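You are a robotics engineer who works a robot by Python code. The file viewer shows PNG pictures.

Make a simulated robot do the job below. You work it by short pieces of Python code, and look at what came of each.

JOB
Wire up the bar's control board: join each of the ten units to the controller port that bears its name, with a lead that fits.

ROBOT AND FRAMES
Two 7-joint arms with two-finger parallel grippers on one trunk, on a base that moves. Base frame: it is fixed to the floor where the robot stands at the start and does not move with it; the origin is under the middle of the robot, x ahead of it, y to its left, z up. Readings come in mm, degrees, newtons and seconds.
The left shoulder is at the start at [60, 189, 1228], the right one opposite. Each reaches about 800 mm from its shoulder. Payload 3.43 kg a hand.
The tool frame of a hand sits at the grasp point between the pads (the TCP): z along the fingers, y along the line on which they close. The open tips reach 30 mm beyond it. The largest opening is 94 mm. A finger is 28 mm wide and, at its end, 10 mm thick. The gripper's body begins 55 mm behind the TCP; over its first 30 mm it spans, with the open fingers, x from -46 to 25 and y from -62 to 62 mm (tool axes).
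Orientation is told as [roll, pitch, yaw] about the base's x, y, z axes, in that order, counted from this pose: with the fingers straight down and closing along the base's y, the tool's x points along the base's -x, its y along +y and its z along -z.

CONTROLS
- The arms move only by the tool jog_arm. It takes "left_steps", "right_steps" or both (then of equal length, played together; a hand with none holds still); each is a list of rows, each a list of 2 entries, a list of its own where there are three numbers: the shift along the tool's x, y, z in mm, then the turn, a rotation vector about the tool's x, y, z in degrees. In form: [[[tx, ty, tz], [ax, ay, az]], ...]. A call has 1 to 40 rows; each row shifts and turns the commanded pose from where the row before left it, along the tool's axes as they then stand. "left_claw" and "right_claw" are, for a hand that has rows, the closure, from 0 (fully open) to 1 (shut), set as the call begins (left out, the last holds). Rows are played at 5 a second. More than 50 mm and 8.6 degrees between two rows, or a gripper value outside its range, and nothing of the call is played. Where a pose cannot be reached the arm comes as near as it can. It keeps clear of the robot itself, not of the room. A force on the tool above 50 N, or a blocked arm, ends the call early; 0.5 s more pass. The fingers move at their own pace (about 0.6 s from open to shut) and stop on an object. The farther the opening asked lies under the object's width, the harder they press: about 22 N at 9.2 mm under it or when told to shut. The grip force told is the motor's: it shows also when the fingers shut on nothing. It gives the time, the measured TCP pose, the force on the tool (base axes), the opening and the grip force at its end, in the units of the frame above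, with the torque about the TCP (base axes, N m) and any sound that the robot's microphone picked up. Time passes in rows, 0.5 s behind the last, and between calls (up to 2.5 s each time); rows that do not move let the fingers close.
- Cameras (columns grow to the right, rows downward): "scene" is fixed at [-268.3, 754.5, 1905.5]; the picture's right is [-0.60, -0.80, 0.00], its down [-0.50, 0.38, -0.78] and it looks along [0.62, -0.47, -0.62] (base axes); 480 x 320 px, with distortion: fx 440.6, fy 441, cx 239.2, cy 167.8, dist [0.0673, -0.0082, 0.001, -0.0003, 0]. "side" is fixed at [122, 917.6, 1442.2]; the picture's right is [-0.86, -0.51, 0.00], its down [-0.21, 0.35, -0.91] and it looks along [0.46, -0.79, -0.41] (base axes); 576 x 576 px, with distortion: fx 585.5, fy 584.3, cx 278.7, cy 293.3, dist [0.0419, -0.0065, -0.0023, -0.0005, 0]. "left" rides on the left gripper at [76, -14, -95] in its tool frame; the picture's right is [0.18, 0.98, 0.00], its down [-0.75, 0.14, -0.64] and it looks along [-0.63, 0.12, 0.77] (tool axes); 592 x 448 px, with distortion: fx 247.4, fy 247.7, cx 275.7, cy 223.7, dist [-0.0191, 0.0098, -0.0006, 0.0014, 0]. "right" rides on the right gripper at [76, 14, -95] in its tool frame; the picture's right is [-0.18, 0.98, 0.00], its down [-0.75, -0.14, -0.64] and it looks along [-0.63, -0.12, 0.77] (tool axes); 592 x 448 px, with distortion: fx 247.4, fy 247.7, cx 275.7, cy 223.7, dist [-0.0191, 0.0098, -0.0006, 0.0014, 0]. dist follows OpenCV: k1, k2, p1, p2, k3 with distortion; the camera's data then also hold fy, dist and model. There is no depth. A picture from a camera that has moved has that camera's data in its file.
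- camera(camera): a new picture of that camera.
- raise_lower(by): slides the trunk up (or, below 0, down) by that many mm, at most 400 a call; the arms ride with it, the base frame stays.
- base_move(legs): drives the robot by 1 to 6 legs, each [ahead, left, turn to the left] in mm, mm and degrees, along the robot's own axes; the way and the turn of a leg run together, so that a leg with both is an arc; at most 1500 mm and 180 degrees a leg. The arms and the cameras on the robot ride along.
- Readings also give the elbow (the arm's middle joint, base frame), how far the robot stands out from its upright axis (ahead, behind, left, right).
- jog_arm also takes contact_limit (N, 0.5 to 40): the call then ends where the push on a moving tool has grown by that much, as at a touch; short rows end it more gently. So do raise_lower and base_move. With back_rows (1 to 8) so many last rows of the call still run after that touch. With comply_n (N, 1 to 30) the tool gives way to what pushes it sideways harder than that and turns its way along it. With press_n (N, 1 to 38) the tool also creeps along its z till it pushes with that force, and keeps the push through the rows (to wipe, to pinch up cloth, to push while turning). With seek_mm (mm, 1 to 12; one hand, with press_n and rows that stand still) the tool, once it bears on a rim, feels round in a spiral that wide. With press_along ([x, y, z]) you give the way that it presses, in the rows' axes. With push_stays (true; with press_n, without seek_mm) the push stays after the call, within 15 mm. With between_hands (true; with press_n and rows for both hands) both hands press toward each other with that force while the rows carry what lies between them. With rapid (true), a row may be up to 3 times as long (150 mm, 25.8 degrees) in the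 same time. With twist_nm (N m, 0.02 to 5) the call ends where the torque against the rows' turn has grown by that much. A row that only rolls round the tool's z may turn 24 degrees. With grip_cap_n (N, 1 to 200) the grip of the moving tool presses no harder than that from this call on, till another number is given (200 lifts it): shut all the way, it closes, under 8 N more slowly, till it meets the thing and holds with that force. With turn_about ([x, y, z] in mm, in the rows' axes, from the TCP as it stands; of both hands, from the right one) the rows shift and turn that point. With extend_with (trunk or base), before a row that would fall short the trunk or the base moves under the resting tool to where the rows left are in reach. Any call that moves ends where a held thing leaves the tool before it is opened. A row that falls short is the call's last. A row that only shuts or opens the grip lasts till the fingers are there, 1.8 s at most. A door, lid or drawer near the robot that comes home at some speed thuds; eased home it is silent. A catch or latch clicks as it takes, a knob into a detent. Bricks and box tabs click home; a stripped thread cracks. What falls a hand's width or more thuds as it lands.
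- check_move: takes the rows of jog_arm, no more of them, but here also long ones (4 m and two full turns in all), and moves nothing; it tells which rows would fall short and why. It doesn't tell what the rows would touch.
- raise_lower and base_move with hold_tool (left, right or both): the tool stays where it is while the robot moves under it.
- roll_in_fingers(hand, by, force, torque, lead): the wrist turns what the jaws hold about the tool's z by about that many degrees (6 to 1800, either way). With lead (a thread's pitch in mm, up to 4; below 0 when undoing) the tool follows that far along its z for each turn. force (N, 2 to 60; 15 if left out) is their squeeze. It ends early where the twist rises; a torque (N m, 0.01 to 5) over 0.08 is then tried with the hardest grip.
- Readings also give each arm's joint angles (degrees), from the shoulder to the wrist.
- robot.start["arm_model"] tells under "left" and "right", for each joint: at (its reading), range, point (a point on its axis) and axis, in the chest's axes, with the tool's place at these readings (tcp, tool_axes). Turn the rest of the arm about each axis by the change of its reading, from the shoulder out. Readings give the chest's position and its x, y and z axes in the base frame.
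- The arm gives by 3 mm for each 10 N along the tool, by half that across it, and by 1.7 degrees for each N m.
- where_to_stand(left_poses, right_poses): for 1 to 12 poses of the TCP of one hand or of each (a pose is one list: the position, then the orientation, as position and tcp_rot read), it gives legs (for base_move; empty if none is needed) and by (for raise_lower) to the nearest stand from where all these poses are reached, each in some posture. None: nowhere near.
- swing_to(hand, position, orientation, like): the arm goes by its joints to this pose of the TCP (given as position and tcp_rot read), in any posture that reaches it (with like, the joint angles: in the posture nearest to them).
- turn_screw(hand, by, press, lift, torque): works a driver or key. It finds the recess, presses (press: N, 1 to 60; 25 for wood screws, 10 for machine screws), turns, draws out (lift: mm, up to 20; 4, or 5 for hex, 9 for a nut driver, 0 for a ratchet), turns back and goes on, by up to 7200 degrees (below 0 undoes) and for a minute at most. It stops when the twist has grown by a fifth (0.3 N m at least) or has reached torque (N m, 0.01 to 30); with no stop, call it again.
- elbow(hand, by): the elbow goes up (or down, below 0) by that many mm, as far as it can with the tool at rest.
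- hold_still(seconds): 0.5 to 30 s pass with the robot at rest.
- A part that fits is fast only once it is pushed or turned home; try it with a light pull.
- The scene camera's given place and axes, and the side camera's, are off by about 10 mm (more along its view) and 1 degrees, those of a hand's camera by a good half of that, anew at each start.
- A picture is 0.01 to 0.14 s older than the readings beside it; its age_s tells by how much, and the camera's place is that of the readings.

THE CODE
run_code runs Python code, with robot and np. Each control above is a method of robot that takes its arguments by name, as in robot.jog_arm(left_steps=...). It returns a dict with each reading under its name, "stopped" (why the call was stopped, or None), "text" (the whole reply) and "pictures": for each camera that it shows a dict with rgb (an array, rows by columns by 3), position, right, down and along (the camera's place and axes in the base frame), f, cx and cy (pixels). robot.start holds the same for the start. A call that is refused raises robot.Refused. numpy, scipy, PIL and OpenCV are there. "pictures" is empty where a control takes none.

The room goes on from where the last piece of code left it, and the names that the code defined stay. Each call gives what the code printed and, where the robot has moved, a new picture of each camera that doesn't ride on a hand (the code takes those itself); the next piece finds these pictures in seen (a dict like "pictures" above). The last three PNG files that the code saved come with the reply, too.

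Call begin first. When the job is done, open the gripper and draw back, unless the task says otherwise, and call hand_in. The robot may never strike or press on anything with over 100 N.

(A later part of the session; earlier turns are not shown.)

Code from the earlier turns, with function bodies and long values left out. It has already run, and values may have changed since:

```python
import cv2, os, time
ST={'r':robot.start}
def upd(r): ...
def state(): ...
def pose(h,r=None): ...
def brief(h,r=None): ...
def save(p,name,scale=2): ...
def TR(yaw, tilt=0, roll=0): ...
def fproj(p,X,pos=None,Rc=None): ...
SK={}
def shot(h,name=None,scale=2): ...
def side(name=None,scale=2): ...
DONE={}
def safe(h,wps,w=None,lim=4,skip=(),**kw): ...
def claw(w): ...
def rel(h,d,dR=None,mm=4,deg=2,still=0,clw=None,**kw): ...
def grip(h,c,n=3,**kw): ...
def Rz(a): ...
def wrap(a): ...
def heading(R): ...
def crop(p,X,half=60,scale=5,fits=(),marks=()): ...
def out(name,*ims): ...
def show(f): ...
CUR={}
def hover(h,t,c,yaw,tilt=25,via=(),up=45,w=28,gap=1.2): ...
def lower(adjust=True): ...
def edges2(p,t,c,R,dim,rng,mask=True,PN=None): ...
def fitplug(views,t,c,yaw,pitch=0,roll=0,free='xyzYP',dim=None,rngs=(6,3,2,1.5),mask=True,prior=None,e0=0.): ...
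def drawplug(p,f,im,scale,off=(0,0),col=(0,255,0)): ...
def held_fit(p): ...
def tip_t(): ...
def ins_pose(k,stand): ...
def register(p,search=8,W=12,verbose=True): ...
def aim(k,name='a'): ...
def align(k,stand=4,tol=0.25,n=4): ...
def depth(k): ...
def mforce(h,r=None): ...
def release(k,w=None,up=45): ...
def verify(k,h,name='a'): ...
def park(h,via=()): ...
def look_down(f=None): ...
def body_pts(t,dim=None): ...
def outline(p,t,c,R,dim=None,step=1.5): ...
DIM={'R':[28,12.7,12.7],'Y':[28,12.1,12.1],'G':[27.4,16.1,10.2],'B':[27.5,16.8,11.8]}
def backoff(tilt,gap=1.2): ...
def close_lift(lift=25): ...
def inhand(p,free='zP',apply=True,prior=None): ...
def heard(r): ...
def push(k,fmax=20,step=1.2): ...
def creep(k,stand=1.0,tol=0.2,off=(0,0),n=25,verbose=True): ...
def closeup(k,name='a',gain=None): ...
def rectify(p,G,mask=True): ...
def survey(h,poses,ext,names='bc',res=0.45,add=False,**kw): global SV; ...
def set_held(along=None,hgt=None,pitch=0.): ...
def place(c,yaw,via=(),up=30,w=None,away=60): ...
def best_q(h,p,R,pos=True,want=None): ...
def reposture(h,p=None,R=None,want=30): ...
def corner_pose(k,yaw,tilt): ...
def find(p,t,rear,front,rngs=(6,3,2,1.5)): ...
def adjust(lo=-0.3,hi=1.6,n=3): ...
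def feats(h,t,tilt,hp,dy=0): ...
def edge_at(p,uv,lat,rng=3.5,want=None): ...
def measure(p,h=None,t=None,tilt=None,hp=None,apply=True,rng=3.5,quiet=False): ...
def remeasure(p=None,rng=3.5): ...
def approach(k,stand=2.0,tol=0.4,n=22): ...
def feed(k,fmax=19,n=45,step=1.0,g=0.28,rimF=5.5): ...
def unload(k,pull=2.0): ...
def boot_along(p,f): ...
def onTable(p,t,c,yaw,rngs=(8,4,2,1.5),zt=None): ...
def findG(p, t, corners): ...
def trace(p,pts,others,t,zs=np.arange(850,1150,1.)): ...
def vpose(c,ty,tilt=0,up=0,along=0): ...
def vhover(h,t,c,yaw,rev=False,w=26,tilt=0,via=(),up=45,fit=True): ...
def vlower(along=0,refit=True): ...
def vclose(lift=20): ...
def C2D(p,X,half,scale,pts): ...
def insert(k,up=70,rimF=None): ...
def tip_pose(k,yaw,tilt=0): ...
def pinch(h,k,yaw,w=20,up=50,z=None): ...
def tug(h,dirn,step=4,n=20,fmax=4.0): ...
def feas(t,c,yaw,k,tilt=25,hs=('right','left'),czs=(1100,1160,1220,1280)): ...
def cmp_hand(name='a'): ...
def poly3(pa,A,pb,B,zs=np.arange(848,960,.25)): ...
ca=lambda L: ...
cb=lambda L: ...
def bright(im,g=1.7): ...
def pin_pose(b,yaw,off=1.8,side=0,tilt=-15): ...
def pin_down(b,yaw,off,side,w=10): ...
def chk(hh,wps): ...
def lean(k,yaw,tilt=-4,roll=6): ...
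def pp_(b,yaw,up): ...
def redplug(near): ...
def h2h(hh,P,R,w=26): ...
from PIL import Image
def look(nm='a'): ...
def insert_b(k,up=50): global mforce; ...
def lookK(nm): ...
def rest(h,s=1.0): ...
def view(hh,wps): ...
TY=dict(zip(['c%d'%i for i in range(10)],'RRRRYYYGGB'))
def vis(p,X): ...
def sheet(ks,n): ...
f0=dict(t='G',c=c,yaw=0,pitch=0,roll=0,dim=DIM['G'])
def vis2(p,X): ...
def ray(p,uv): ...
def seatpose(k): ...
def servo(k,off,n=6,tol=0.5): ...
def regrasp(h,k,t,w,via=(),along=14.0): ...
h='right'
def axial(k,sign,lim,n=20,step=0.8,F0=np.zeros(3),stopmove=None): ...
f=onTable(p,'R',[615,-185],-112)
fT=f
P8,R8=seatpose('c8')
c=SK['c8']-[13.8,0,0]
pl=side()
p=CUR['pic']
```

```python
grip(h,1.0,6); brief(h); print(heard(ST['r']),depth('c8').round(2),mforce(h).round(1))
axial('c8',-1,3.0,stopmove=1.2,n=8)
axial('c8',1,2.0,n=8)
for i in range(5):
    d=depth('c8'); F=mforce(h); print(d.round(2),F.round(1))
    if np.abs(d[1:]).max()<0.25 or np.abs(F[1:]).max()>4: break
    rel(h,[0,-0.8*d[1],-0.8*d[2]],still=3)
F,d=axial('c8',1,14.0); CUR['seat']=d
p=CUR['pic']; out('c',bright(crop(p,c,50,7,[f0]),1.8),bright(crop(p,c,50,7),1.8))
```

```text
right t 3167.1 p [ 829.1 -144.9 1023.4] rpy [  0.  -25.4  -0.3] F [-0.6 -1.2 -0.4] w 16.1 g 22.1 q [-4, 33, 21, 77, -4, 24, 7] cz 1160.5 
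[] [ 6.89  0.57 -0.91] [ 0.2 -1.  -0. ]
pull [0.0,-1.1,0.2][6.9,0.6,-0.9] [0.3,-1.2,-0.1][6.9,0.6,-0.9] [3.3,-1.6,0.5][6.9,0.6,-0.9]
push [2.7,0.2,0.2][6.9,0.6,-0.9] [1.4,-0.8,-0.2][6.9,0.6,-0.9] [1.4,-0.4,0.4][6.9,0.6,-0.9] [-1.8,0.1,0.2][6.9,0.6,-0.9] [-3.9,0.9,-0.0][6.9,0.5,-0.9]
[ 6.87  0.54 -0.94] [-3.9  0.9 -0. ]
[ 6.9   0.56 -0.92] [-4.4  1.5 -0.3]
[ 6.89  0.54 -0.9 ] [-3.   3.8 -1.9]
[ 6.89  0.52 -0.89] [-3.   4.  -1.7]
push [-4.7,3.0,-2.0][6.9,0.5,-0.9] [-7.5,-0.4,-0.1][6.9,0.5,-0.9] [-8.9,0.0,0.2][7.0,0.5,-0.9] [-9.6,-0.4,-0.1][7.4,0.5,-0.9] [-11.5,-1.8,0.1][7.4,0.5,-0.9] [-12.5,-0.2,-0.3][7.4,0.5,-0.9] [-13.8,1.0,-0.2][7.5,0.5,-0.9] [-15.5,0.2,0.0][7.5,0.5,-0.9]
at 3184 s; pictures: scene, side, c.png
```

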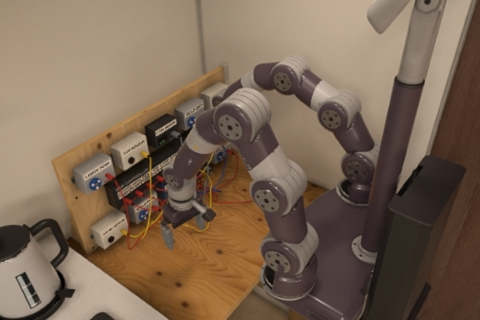

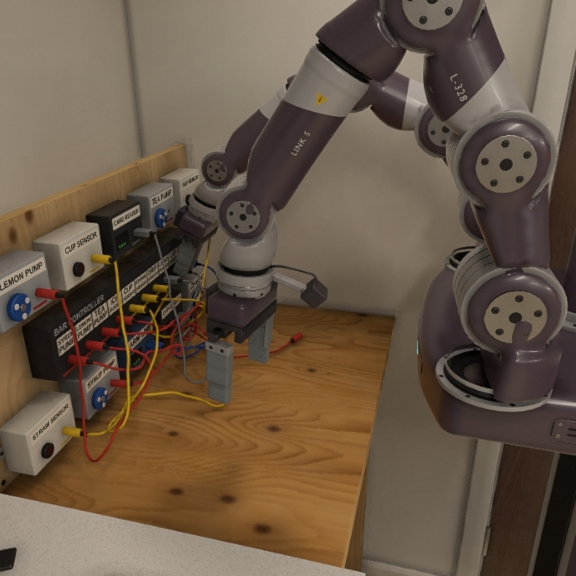

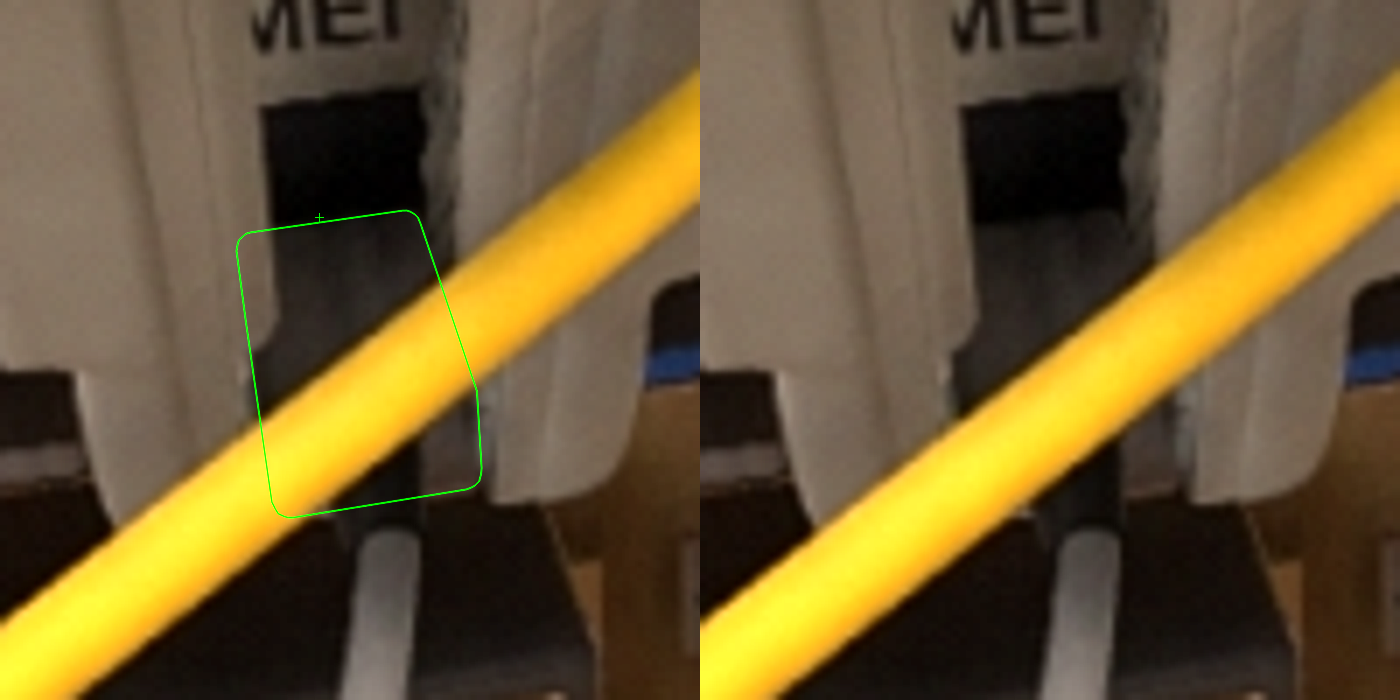

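```python
axial('c8',-1,2.5,step=1.2,stopmove=0.7); axial('c8',1,-0.8,step=0.7,n=4)
grip(h,claw(25),5); rel(h,[-3,0,18],mm=3,contact_limit=3); rel(h,[-3,0,37],mm=6,contact_limit=3); brief(h); state()
p=shot(h,'b'); register(p); out('a',bright(crop(p,c,45,8,[f0]),1.5),bright(crop(p,c,45,8),1.5))
upd(robot.hold_still(seconds=20)); p=shot(h); register(p); out('c',bright(crop(p,c,45,8,[f0]),1.5),bright(crop(p,c,45,8),1.5))
```

```text
pull [-13.0,-0.4,0.1][7.5,0.5,-0.9] [-11.3,0.5,-0.4][7.5,0.5,-0.9] [-8.6,0.2,-0.5][7.6,0.5,-0.9] [-5.7,-0.1,-1.0][7.5,0.5,-0.9] [-5.0,-0.1,-1.4][7.5,0.5,-0.8] [-3.1,-0.2,-0.4][7.5,0.5,-0.8] [-1.7,-1.8,0.2][7.5,0.5,-0.8] [2.2,-0.1,-0.0][7.5,0.5,-0.8] [6.8,1.8,-0.2][7.4,0.5,-0.8]
push [6.0,0.5,-0.0][7.4,0.5,-0.8] [5.9,0.3,0.4][7.4,0.5,-0.8] [2.6,0.7,0.2][7.4,0.5,-0.8] [1.0,-0.3,-0.0][7.4,0.5,-0.8]
right t 3202.1 p [ 821.4 -146.8 1078.8] rpy [  0.2 -25.1  -0.3] F [-0.3  0.4  0. ] w 25.3 g 0.0 q [-3, 28, 18, 78, -2, 31, 5] cz 1161.5 
register n 84 med 0.06 dtcp [0.32 0.03 0.47] drot [0.06 0.03 0.07]
register n 84 med 0.07 dtcp [0.34 0.03 0.48] drot [0.06 0.03 0.07]
at 3223 s; pictures: scene, side, b.png, a.png, c.png
```

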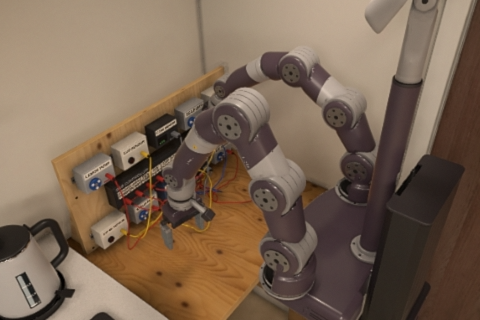

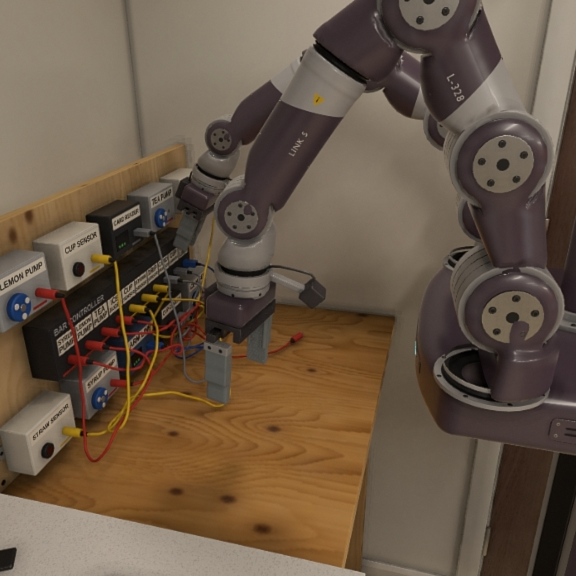

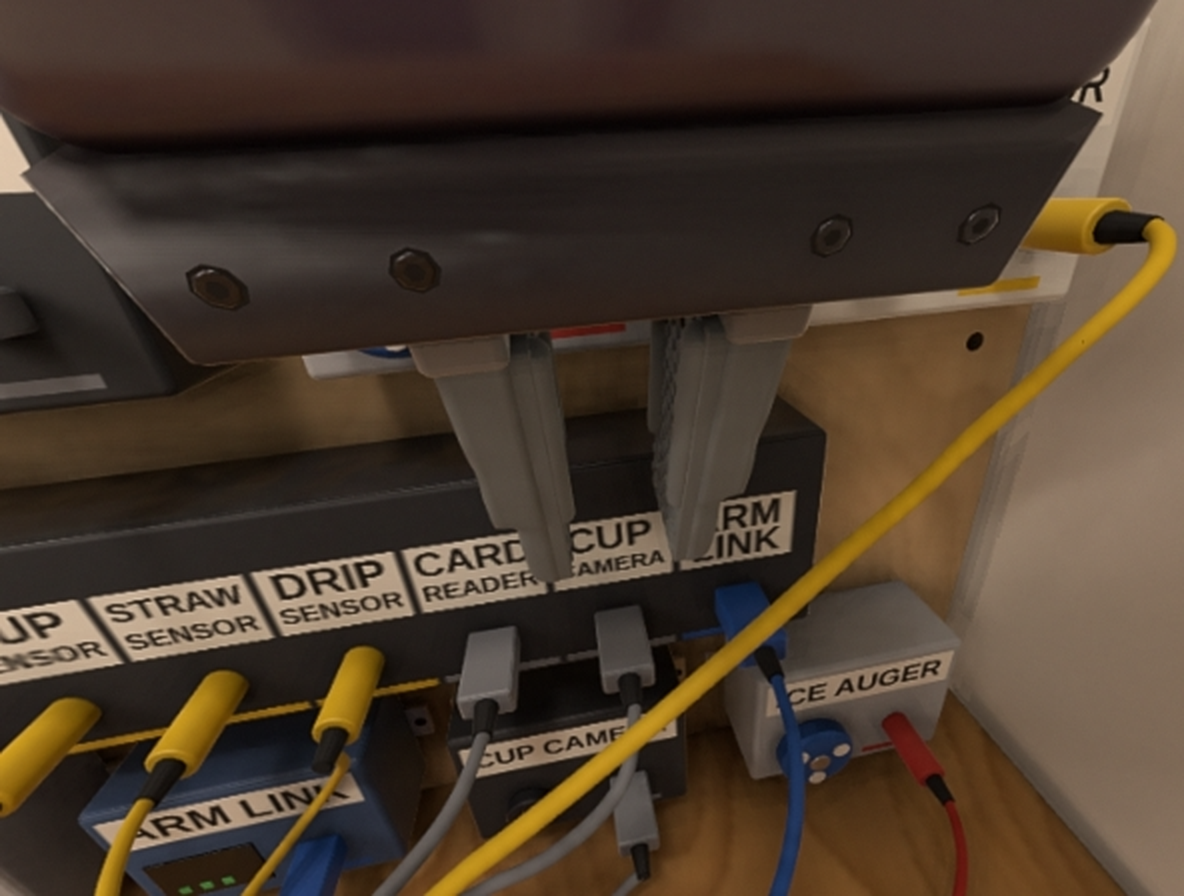

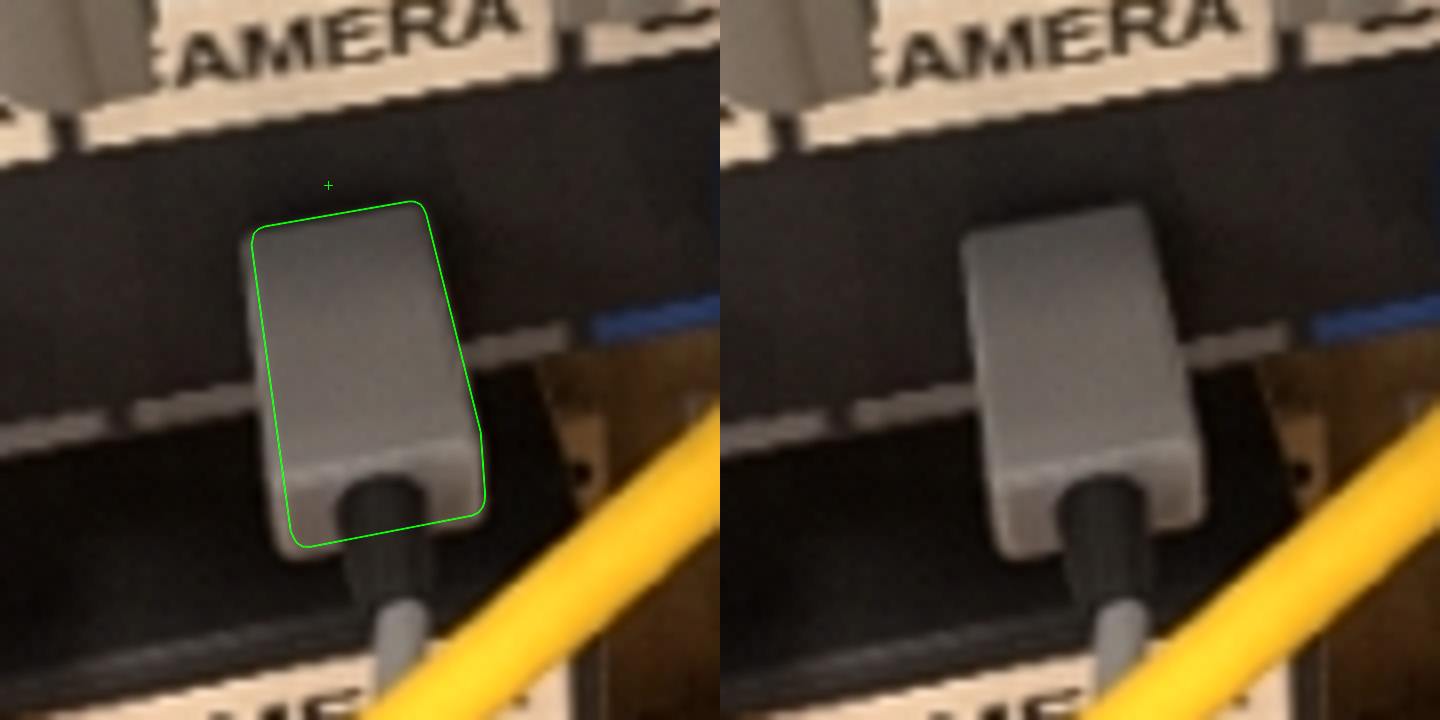

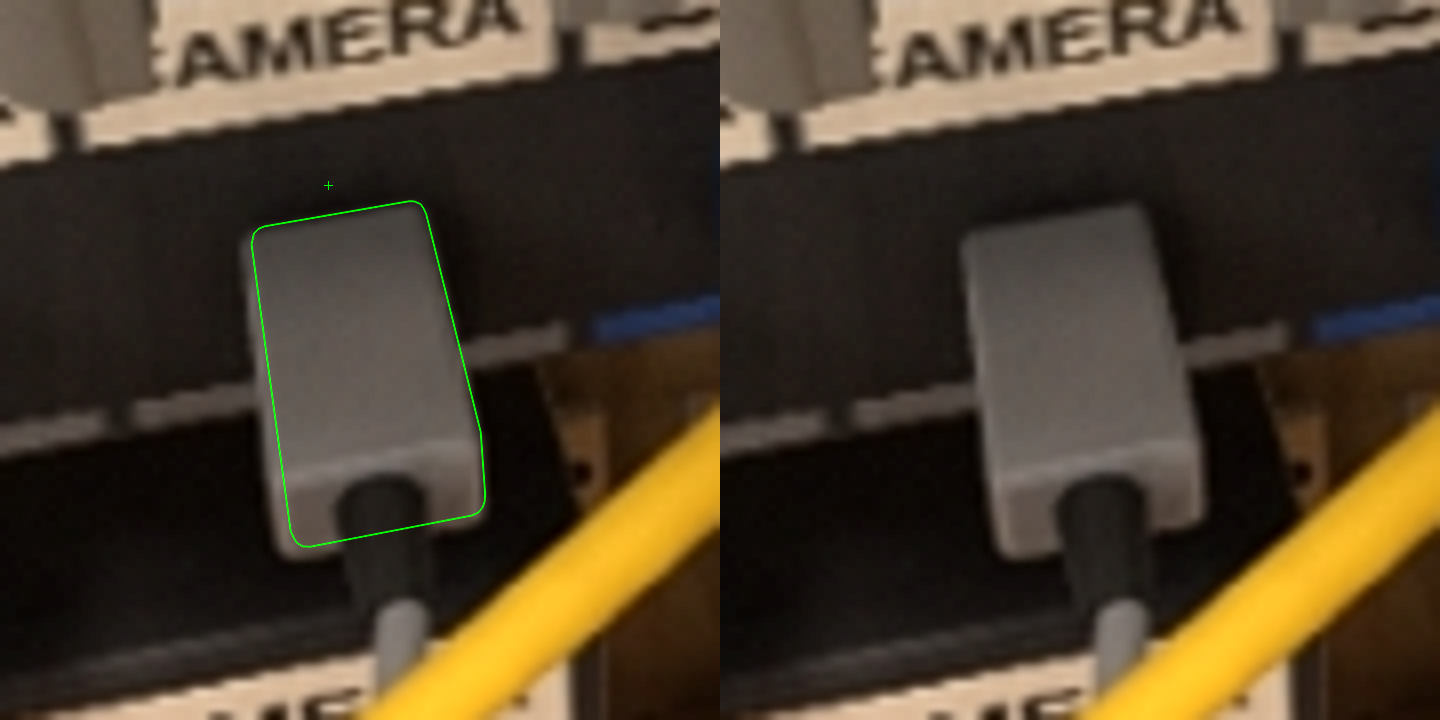

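```python
safe(h,[([805,-146,1115],R8),([730,-146,1125],TR(-5,25)),([660,-160,1090],TR(-50,25))],contact_limit=3,mm=20,quiet=True)
CUR['name']='RD2'
hover(h,'R',fT['c'],fT['yaw'],25,via=[([612,-172,1000],TR(-100,25))],w=22,up=45); lower(); adjust()
```

```text
clear [(1.1, 'finger', 'table')]
right t 3233.8 p [ 619.6 -171.4  926.9] rpy [   0.   -24.9 -112.7] F [ 0.7 -1.1  0. ] w 22.2 g 0.1 q [-12, 23, 44, 84, -28, 46, 148] cz 1160.8 
c [ 613.9 -184.7  856.2] yaw -111.7 pitch 0.0 rms 0.49 n [(1245, 0.53)]
16 up c [ 614.9 -184.8  856.2] yaw -111.9 pitch 0.0 rms 0.77 n [(1246, 0.61)]
right t 3239.8 p [ 620.  -172.8  883.7] rpy [  -0.3  -25.1 -111.5] F [-0.1 -0.3  0.1] w 22.2 g 0.2 q [-12, 30, 46, 80, -31, 43, 150] cz 1160.7 STOP: stopped in row 9 (right hand): the force on the tool changed by as much as was asked; the commanded pose now lies on the row's line, as far along as the tool got
corner z 0.1
c [ 614.4 -182.8  856.9] yaw -112.4 pitch 0.0 rms 0.41 n [(1247, 0.33)]
plug middle from corner: along 11.6 (want 12.8) side -0.9 up 6.7 yaw diff -0.8
corner z -0.1
c [ 615.4 -182.2  856.7] yaw -112.8 pitch 0.0 rms 0.89 n [(1248, 0.33)]
plug middle from corner: along 13.9 (want 12.8) side 0.2 up 6.8 yaw diff -1.2
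at 3244 s; pictures: scene, side, b.png, a.png
```

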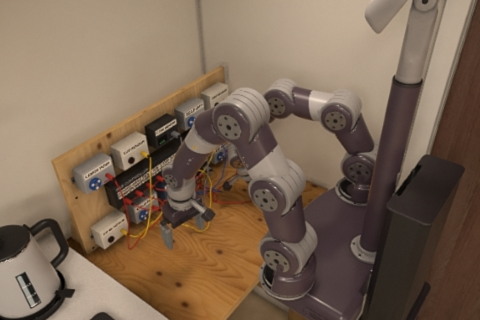

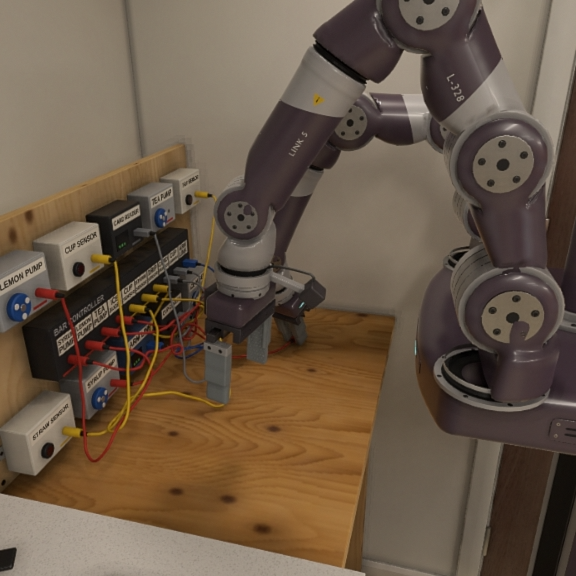

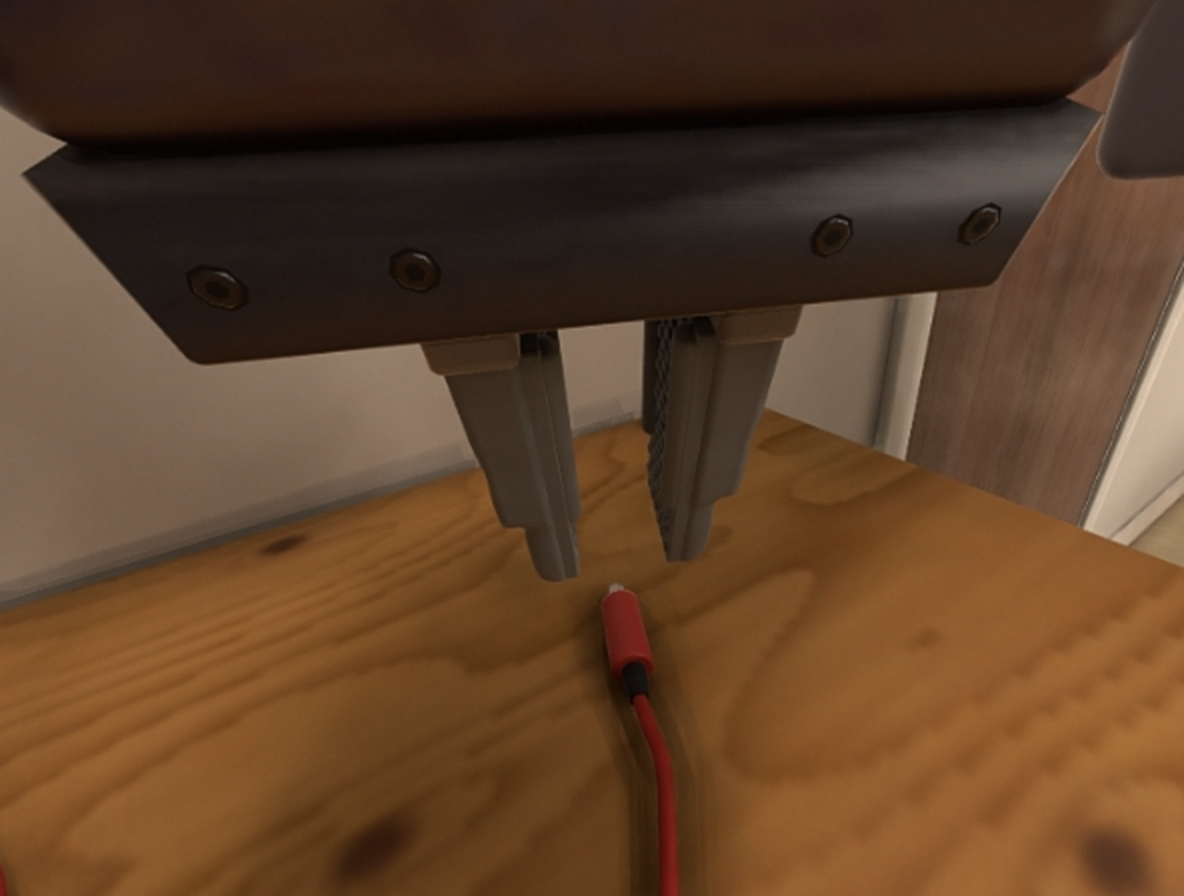

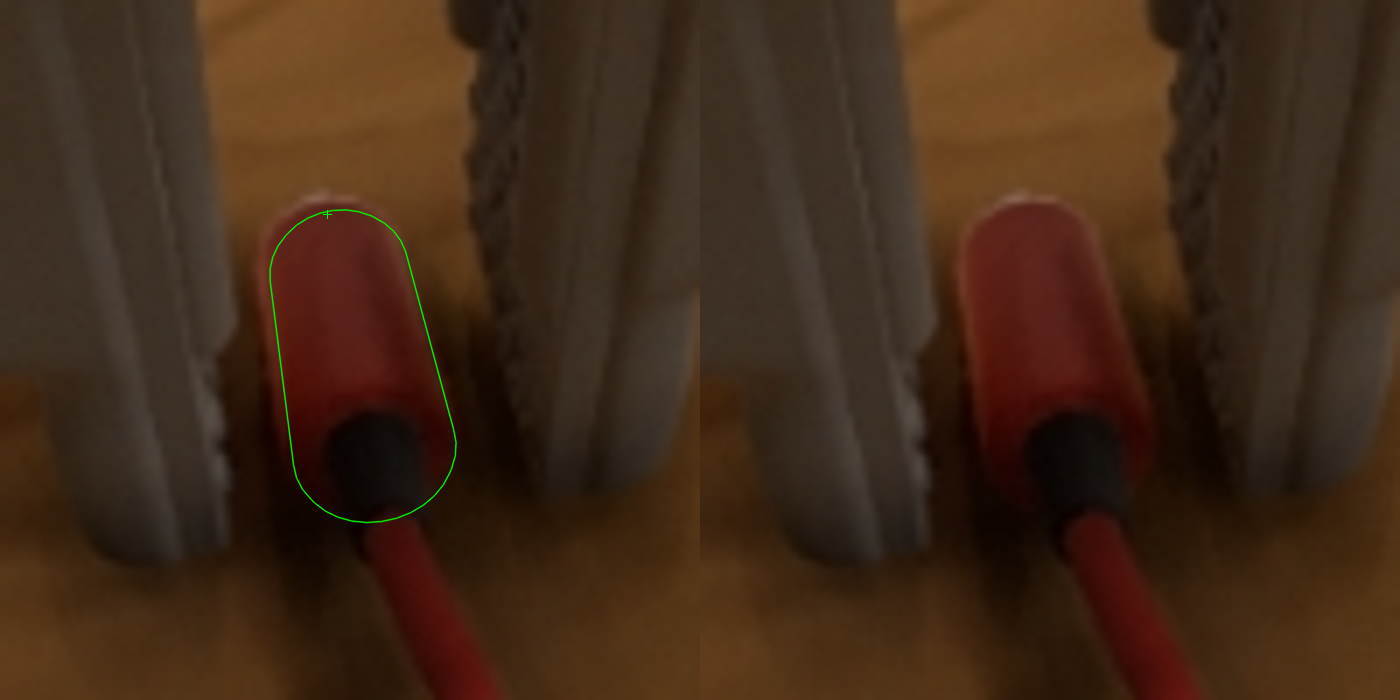

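```python
Q=Rz(heading(pose(h)[1])); rel(h,[0,0,2]); rel(h,Q@[1.3,0,0]); rel(h,[0,0,-6],mm=0.7,contact_limit=2.5); state(); look_down()
CUR['e'][0]+=0.8
close_lift(25); print(CUR['hp']); measure(CUR['ref'],apply=False)
ip,iR=ins_pose('t3',22)
safe(h,[([612,-170,985],TR(-100,25))],contact_limit=2.5,mm=15,quiet=True)
r=upd(robot.raise_lower(by=48))
safe(h,[([650,-165,1095],TR(-60,25)),([720,-150,1138],TR(-22,25)),(ip-[25,0,0],iR),(ip,iR)],contact_limit=2.5,mm=15); state(); aim('t3','c'); cmp_hand(); save(CUR['pic'],'b'); measure(CUR['pic'],apply=False)
```

```text
corner z -0.6
c [ 614.8 -182.8  856.2] yaw -112.9 pitch 0.0 rms 0.83 n [(1249, 0.36)]
plug middle from corner: along 11.6 (want 12.8) side 0.1 up 6.8 yaw diff -1.3
right t 3249.2 p [ 618.7 -170.3  883.6] rpy [  -0.1  -25.1 -111.5] F [0.2 0.3 0.1] w 11.4 g 22.0 q [-12, 30, 46, 81, -31, 43, 151] cz 1160.7 
right t 3251.9 p [ 619.3 -171.6  907.5] rpy [  -0.1  -25.1 -111.5] F [ 0.3  0.4 -0.3] w 11.4 g 22.1 q [-12, 26, 45, 83, -30, 45, 149] cz 1160.7 
(np.float64(12.409338788385417), np.float64(6.75), 0.0)
measure: h 8.02 pitch 0.5 (was 6.75 0.0) contrast 91 17  tip dz 1.49
right t 3266.8 p [ 799.1 -143.7 1147.9] rpy [  0.1 -25.2  -0.1] F [ 1.3 -0.4  0. ] w 11.5 g 21.8 q [-4, 22, 18, 84, -3, 31, 6] cz 1208.6 
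register n 115 med 0.09 dtcp [ 0.27 -0.52  0.12] drot [-0.    0.03 -0.04]
socket - tip [22.59  0.74 -1.84] axis yaw -0.1 pitch 0.2
measure: h 8.03 pitch 0.6 (was 6.75 0.0) contrast 112 35  tip dz 1.54
at 3267 s; pictures: scene, side, c.png, a.png, b.png
```

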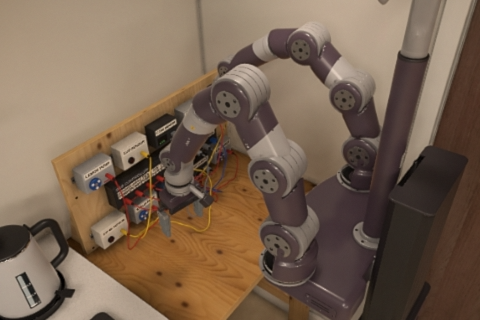

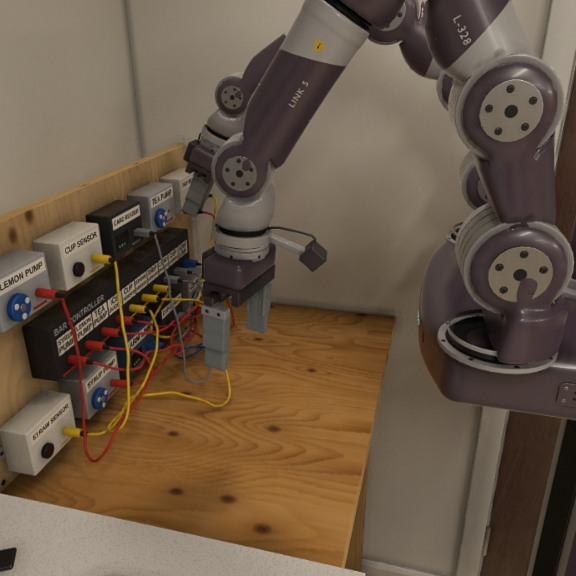

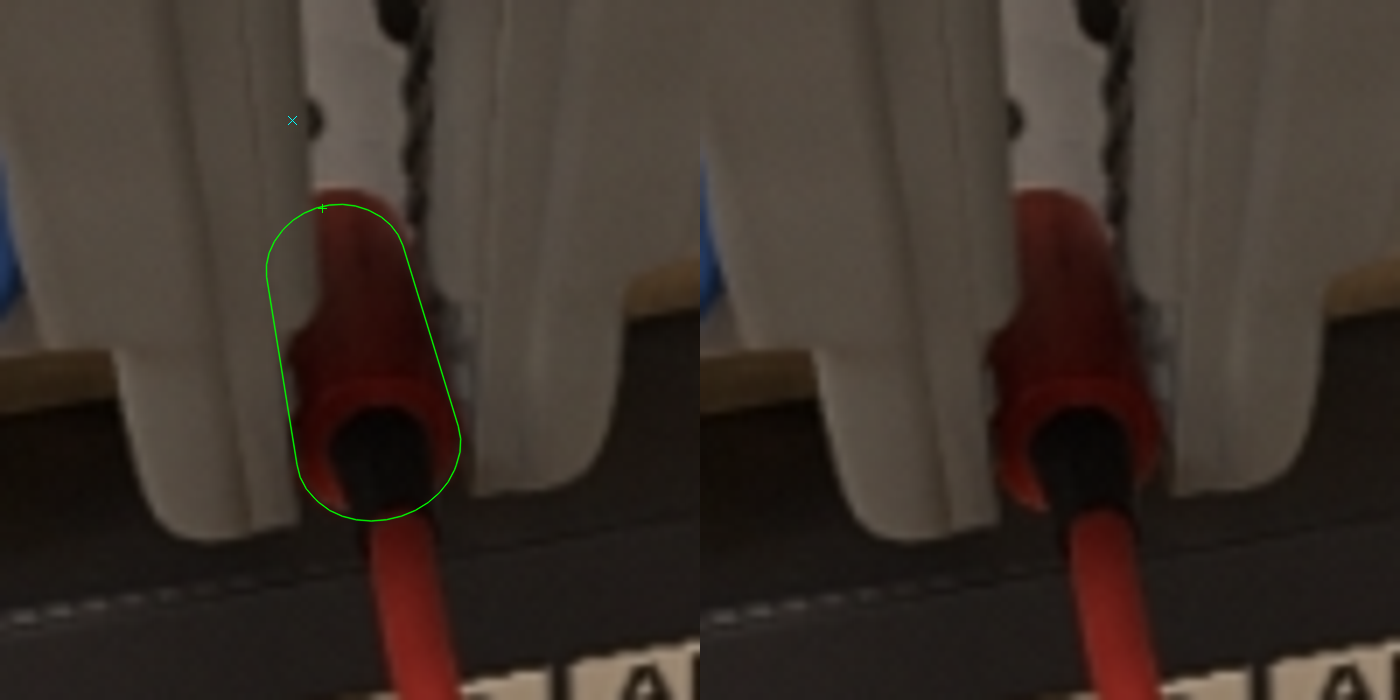

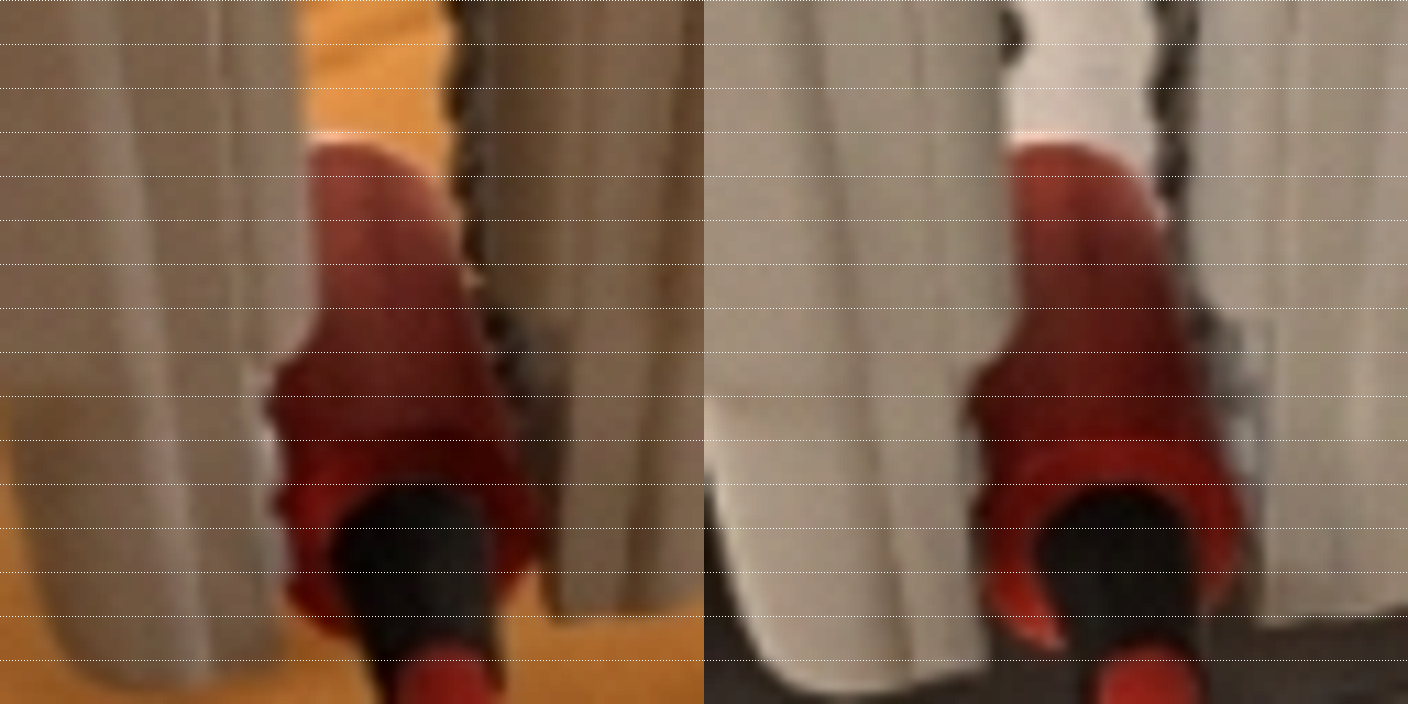

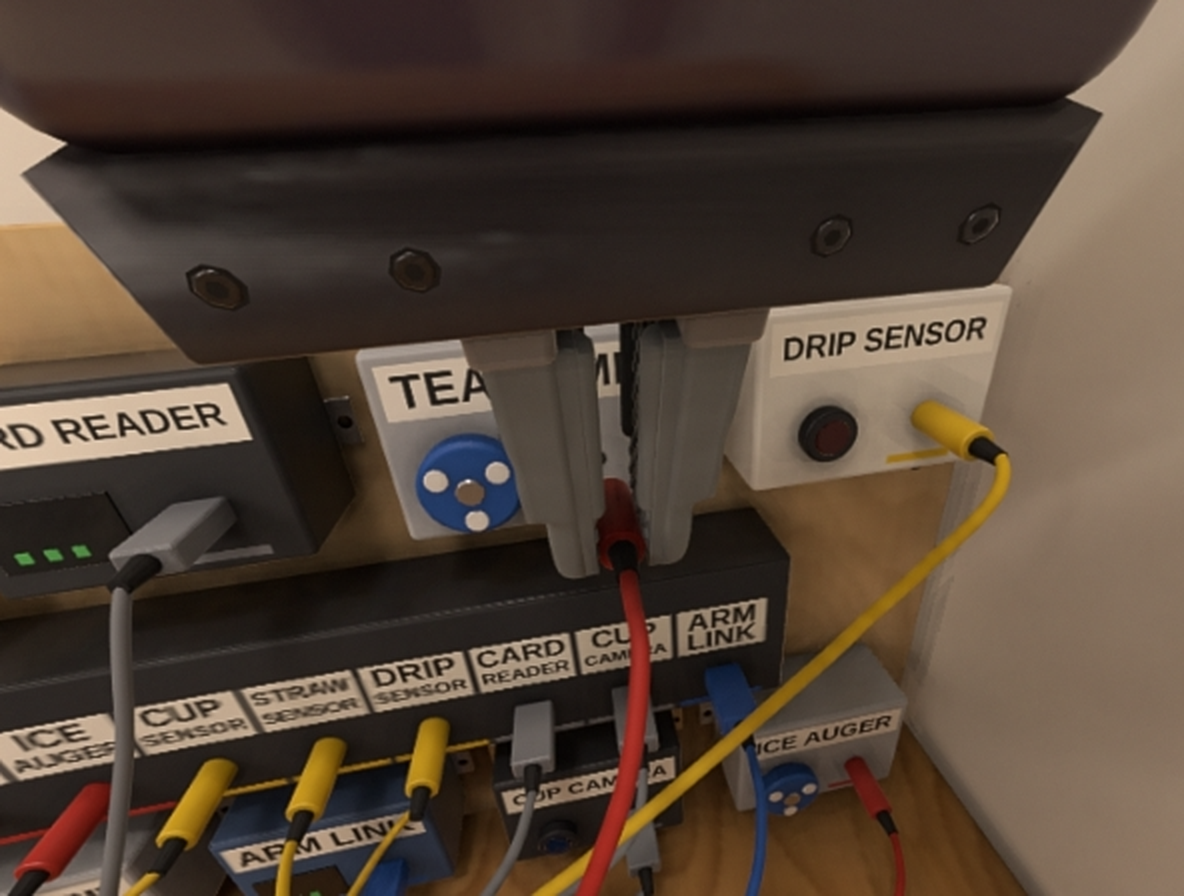

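```python
for al in (13,13.6,14.2): print(al,end=' '); measure(CUR['pic'],hp=(al,7.3,0.5),apply=False)
set_held(13.6,7.35,0.8)
print(insert('t3',up=50)); print(len(DONE))
```

```text
13 measure: h 7.66 pitch 0.9 (was 7.30 0.5) contrast 112 35  tip dz 0.51
13.6 measure: h 7.28 pitch 1.1 (was 7.30 0.5) contrast 111 35  tip dz 0.23
14.2 measure: h 6.91 pitch 1.3 (was 7.30 0.5) contrast 111 35  tip dz -0.05
approach [[21.4, 0.7, -2.8], [8.5, -0.9, -1.1], [7.4, 0.3, -1.1], [5.5, -0.1, 0.5], [4.5, -0.3, 0.6], [2.6, -0.6, 0.8], [1.6, 0.8, -0.2], [2.0, 0.2, -0.2]] rot err 0.2
[0,0,0][-1.5,-0.6,0.1] [0,0,0][-0.5,-0.0,-0.9] [0,0,0][0.7,0.2,-0.6] [-1,1,0][0.9,0.1,-0.6] [-1,0,0][1.6,0.2,-0.6] [-2,0,0][2.2,0.2,-0.6] [-3,0,-1][2.5,0.2,-0.6] [-5,0,0][3.5,0.2,-0.6] [-5,-1,0][3.9,0.2,-0.7] [-6,0,0][4.3,0.2,-0.7] [-7,0,0][4.4,0.2,-0.7] [-8,0,0][5.0,0.2,-0.7] [-8,0,1][5.2,0.2,-0.7] [-11,1,-2][5.8,0.1,-0.7] [-11,1,-1][6.1,0.1,-0.7] [-9,0,0][8.8,0.2,-0.7]SNAP [-9,-2,0][9.3,0.2,-0.7] [-10,0,1][10.1,0.2,-0.6] [-11,1,1][10.1,0.2,-0.7] [-14,1,0][10.2,0.2,-0.7] [-15,0,0][10.2,0.2,-0.7]
['heard: snap']
snap
right t 3291.9 p [ 831.9 -141.6 1145.9] rpy [ -0.  -23.2   0. ] F [-15.9   0.3  -0.3] w 11.5 g 21.9 q [-4, 31, 14, 73, -2, 39, 5] cz 1208.4 
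pull test [ 3.9  1.8 -0.8] depth [10.11  0.14 -0.37] was [10.17  0.15 -0.71] []
right t 3299.1 p [ 829.5 -142.1 1145.8] rpy [ -0.2 -24.    0. ] F [-0.2  0.9  1.1] w 22.9 g 0.1 q [-4, 30, 15, 75, -3, 37, 6] cz 1209.3 
right t 3302.8 p [ 790.9 -142.2 1196.5] rpy [ -0.2 -24.    0. ] F [ 0.4  0.7 -0.1] w 22.9 g 0.1 q [-4, 20, 15, 82, -3, 40, 6] cz 1209.3 
register n 113 med 0.09 dtcp [ 0.07 -0.5  -0.05] drot [-0.01 -0.01 -0.04]
seat gap -0.6
True
20
at 3303 s; pictures: scene, side, c.png, a.png, b.png
```

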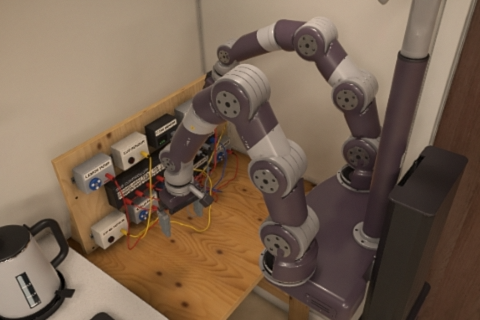

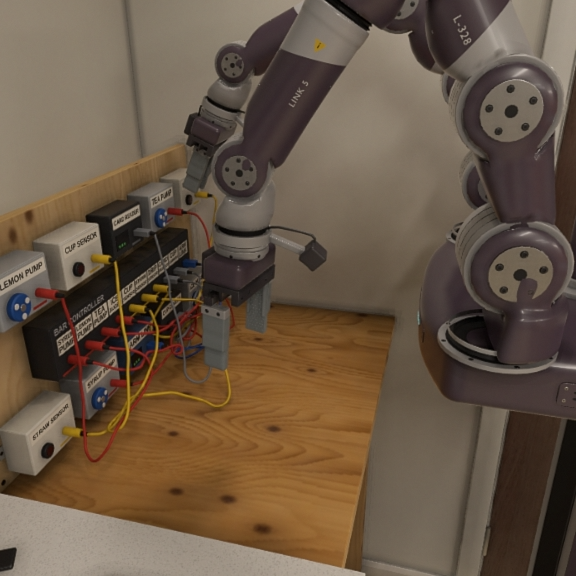

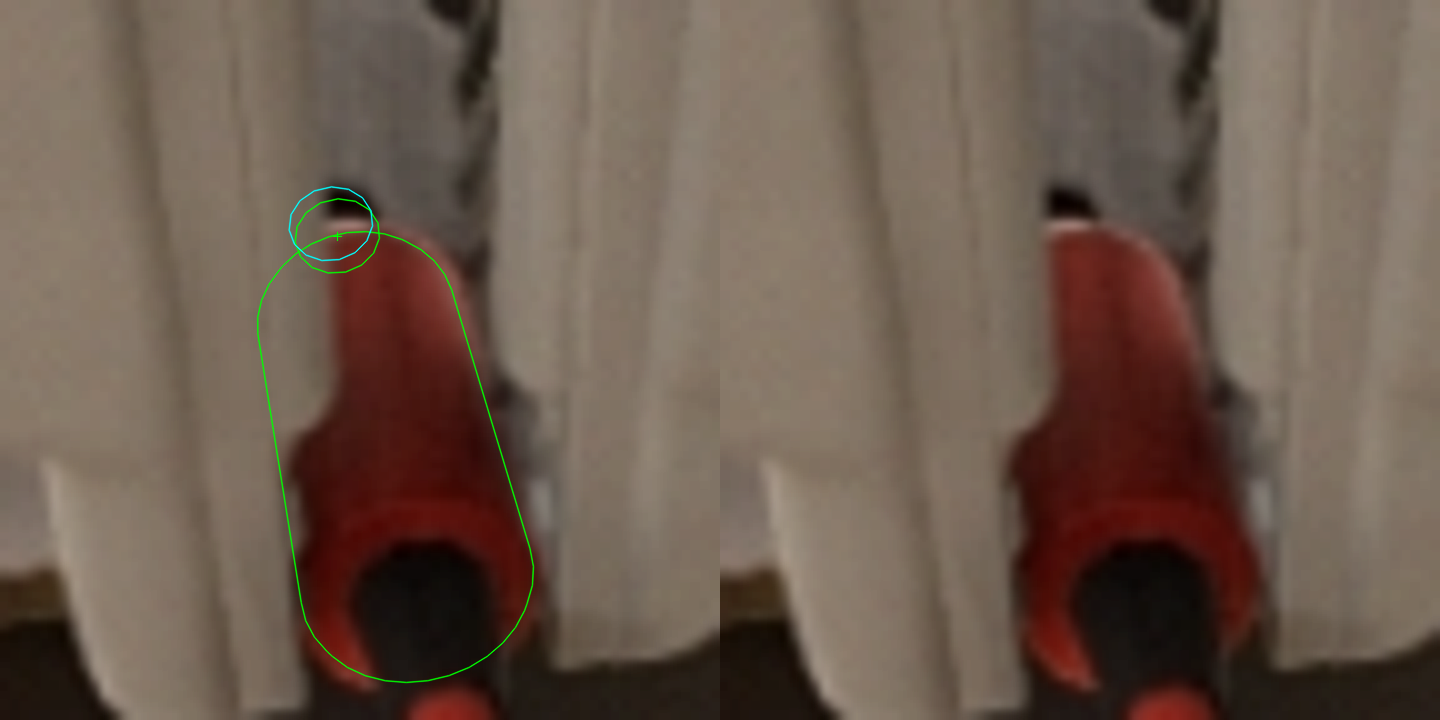

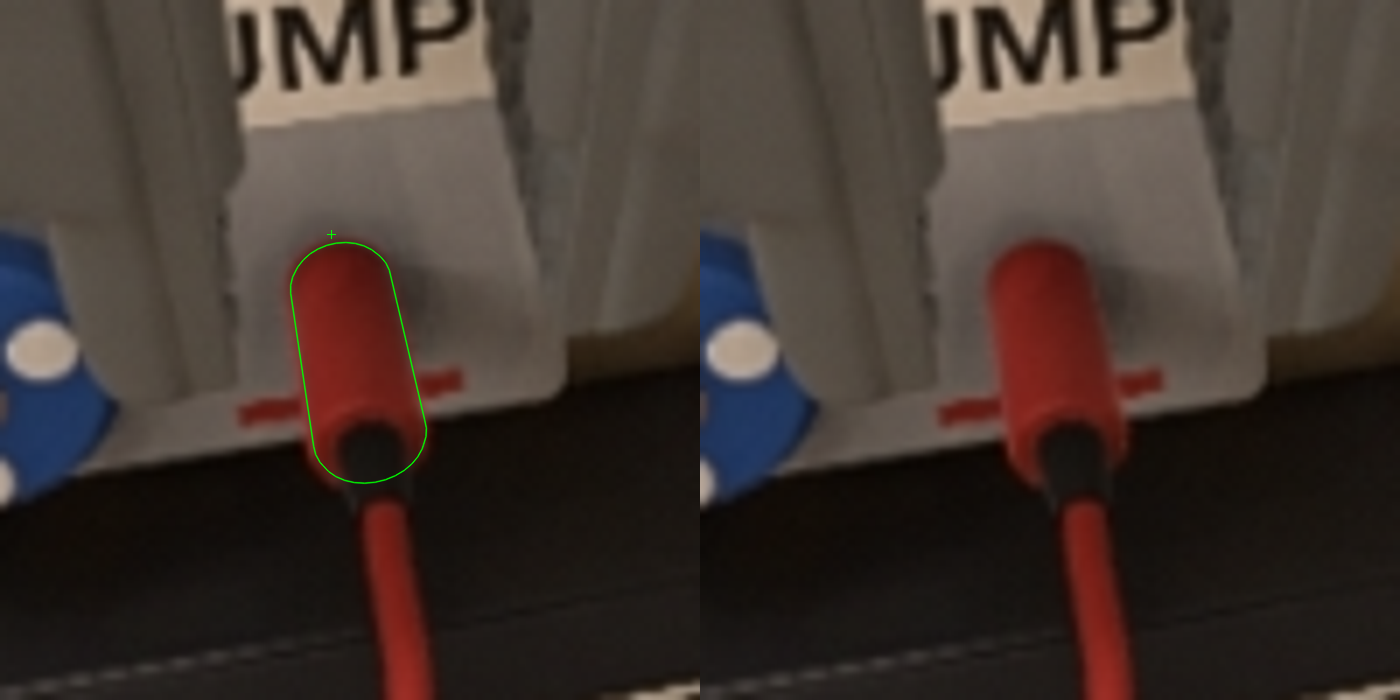

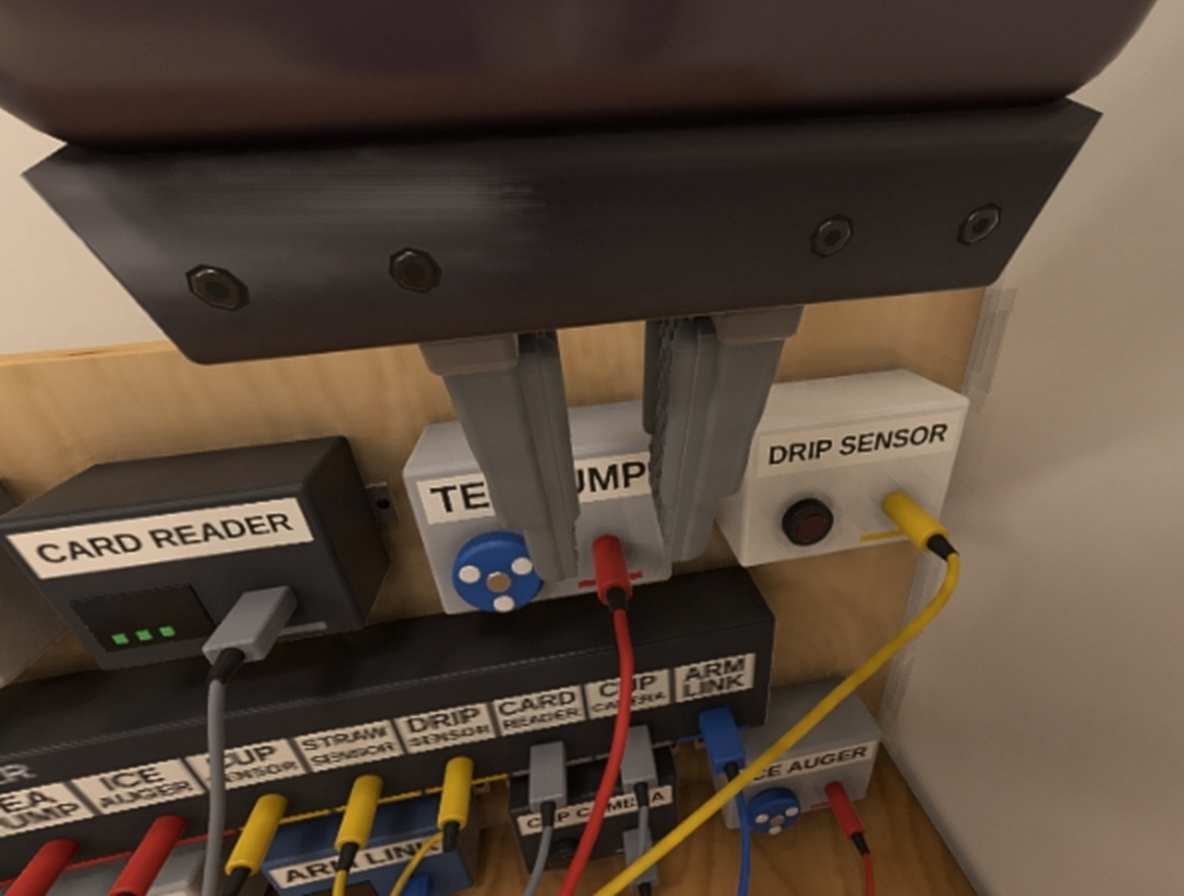

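```python
FV=[]
safe('right',[([735,-150,1205],TR(0,22))],contact_limit=3,quiet=True)
view('right',[([715,-200,1200],TR(0,22))]); view('right',[([700,-90,1200],TR(0,22))]); view('right',[([650,-150,1170],TR(0,15)),([690,-190,1090],TR(0,20))])
safe('right',[([600,-210,1120],TR(0,5)),([540,-225,1140],TR(0,0))],claw=0,contact_limit=3,quiet=True,mm=25)
view('left',[([660,200,1170],TR(-5,12)),([720,190,1200],TR(0,22))]); view('left',[([690,170,1180],TR(0,18)),([700,170,1090],TR(0,20))]); view('left',[([680,100,1130],TR(0,15)),([690,30,1100],TR(0,20))])
safe('left',[([620,130,1130],TR(0,5)),([530,220,1140],TR(0,0))],claw=0,contact_limit=3,quiet=True,mm=25)
tiles={}
for k,t in TY.items():
    c=SK[k]-[DIM[t][0]/2,0,0]; cand=sorted([(np.linalg.norm(fproj(p,SK[k])-fproj(p,SK[k]-[30,0,0])),i) for i,p in enumerate(FV) if vis(p,SK[k]+[0,0,7]) and vis(p,SK[k]-[30,0,0])],reverse=True); ims=[]
    for a,i in cand[:2]:
        fk=dict(t=t,c=c,yaw=0,pitch=0,roll=0,dim=DIM[t]); im=np.ascontiguousarray(bright(crop(FV[i],c,27,6,[fk]),1.4)); cv2.putText(im,k,(5,24),0,0.8,(0,255,255),2); ims.append(im)
    while len(ims)<2: ims.append(np.zeros((324,324,3),np.uint8))
    tiles[k]=ims
sheet([['c%d'%i for i in range(5)],['c%d'%i for i in range(5,10)]],'c'); sheet([['t%d'%i for i in range(5)],['b%d'%i for i in range(5)]],'b')
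r=upd(robot.hold_still(seconds=15)); print(heard(r)); brief('left'); brief('right')
s1=robot.camera(camera='scene')['pictures']['scene']['rgb']; s0=robot.start['pictures']['scene']['rgb']
Image.fromarray(np.hstack([s0,s1])).resize((1920,640),Image.LANCZOS).save('a.png')
```

```text
[]
left t 3378.1 p [ 526.9  218.9 1140.7] rpy [ 0.2 -0.4 -0.2] F [0.4 0.5 0.3] w 94.0 g 0.0 q [3, -2, 7, 134, 0, 41, -3] cz 1213.4 
right t 3378.1 p [ 535.5 -222.4 1139.2] rpy [ 0.2  0.2 -0.2] F [ 0.6 -0.2  0. ] w 94.0 g 0.1 q [11, -9, 24, 121, 0, 44, -11] cz 1213.4
at 3378 s; pictures: scene, side, c.png, b.png, a.png
```

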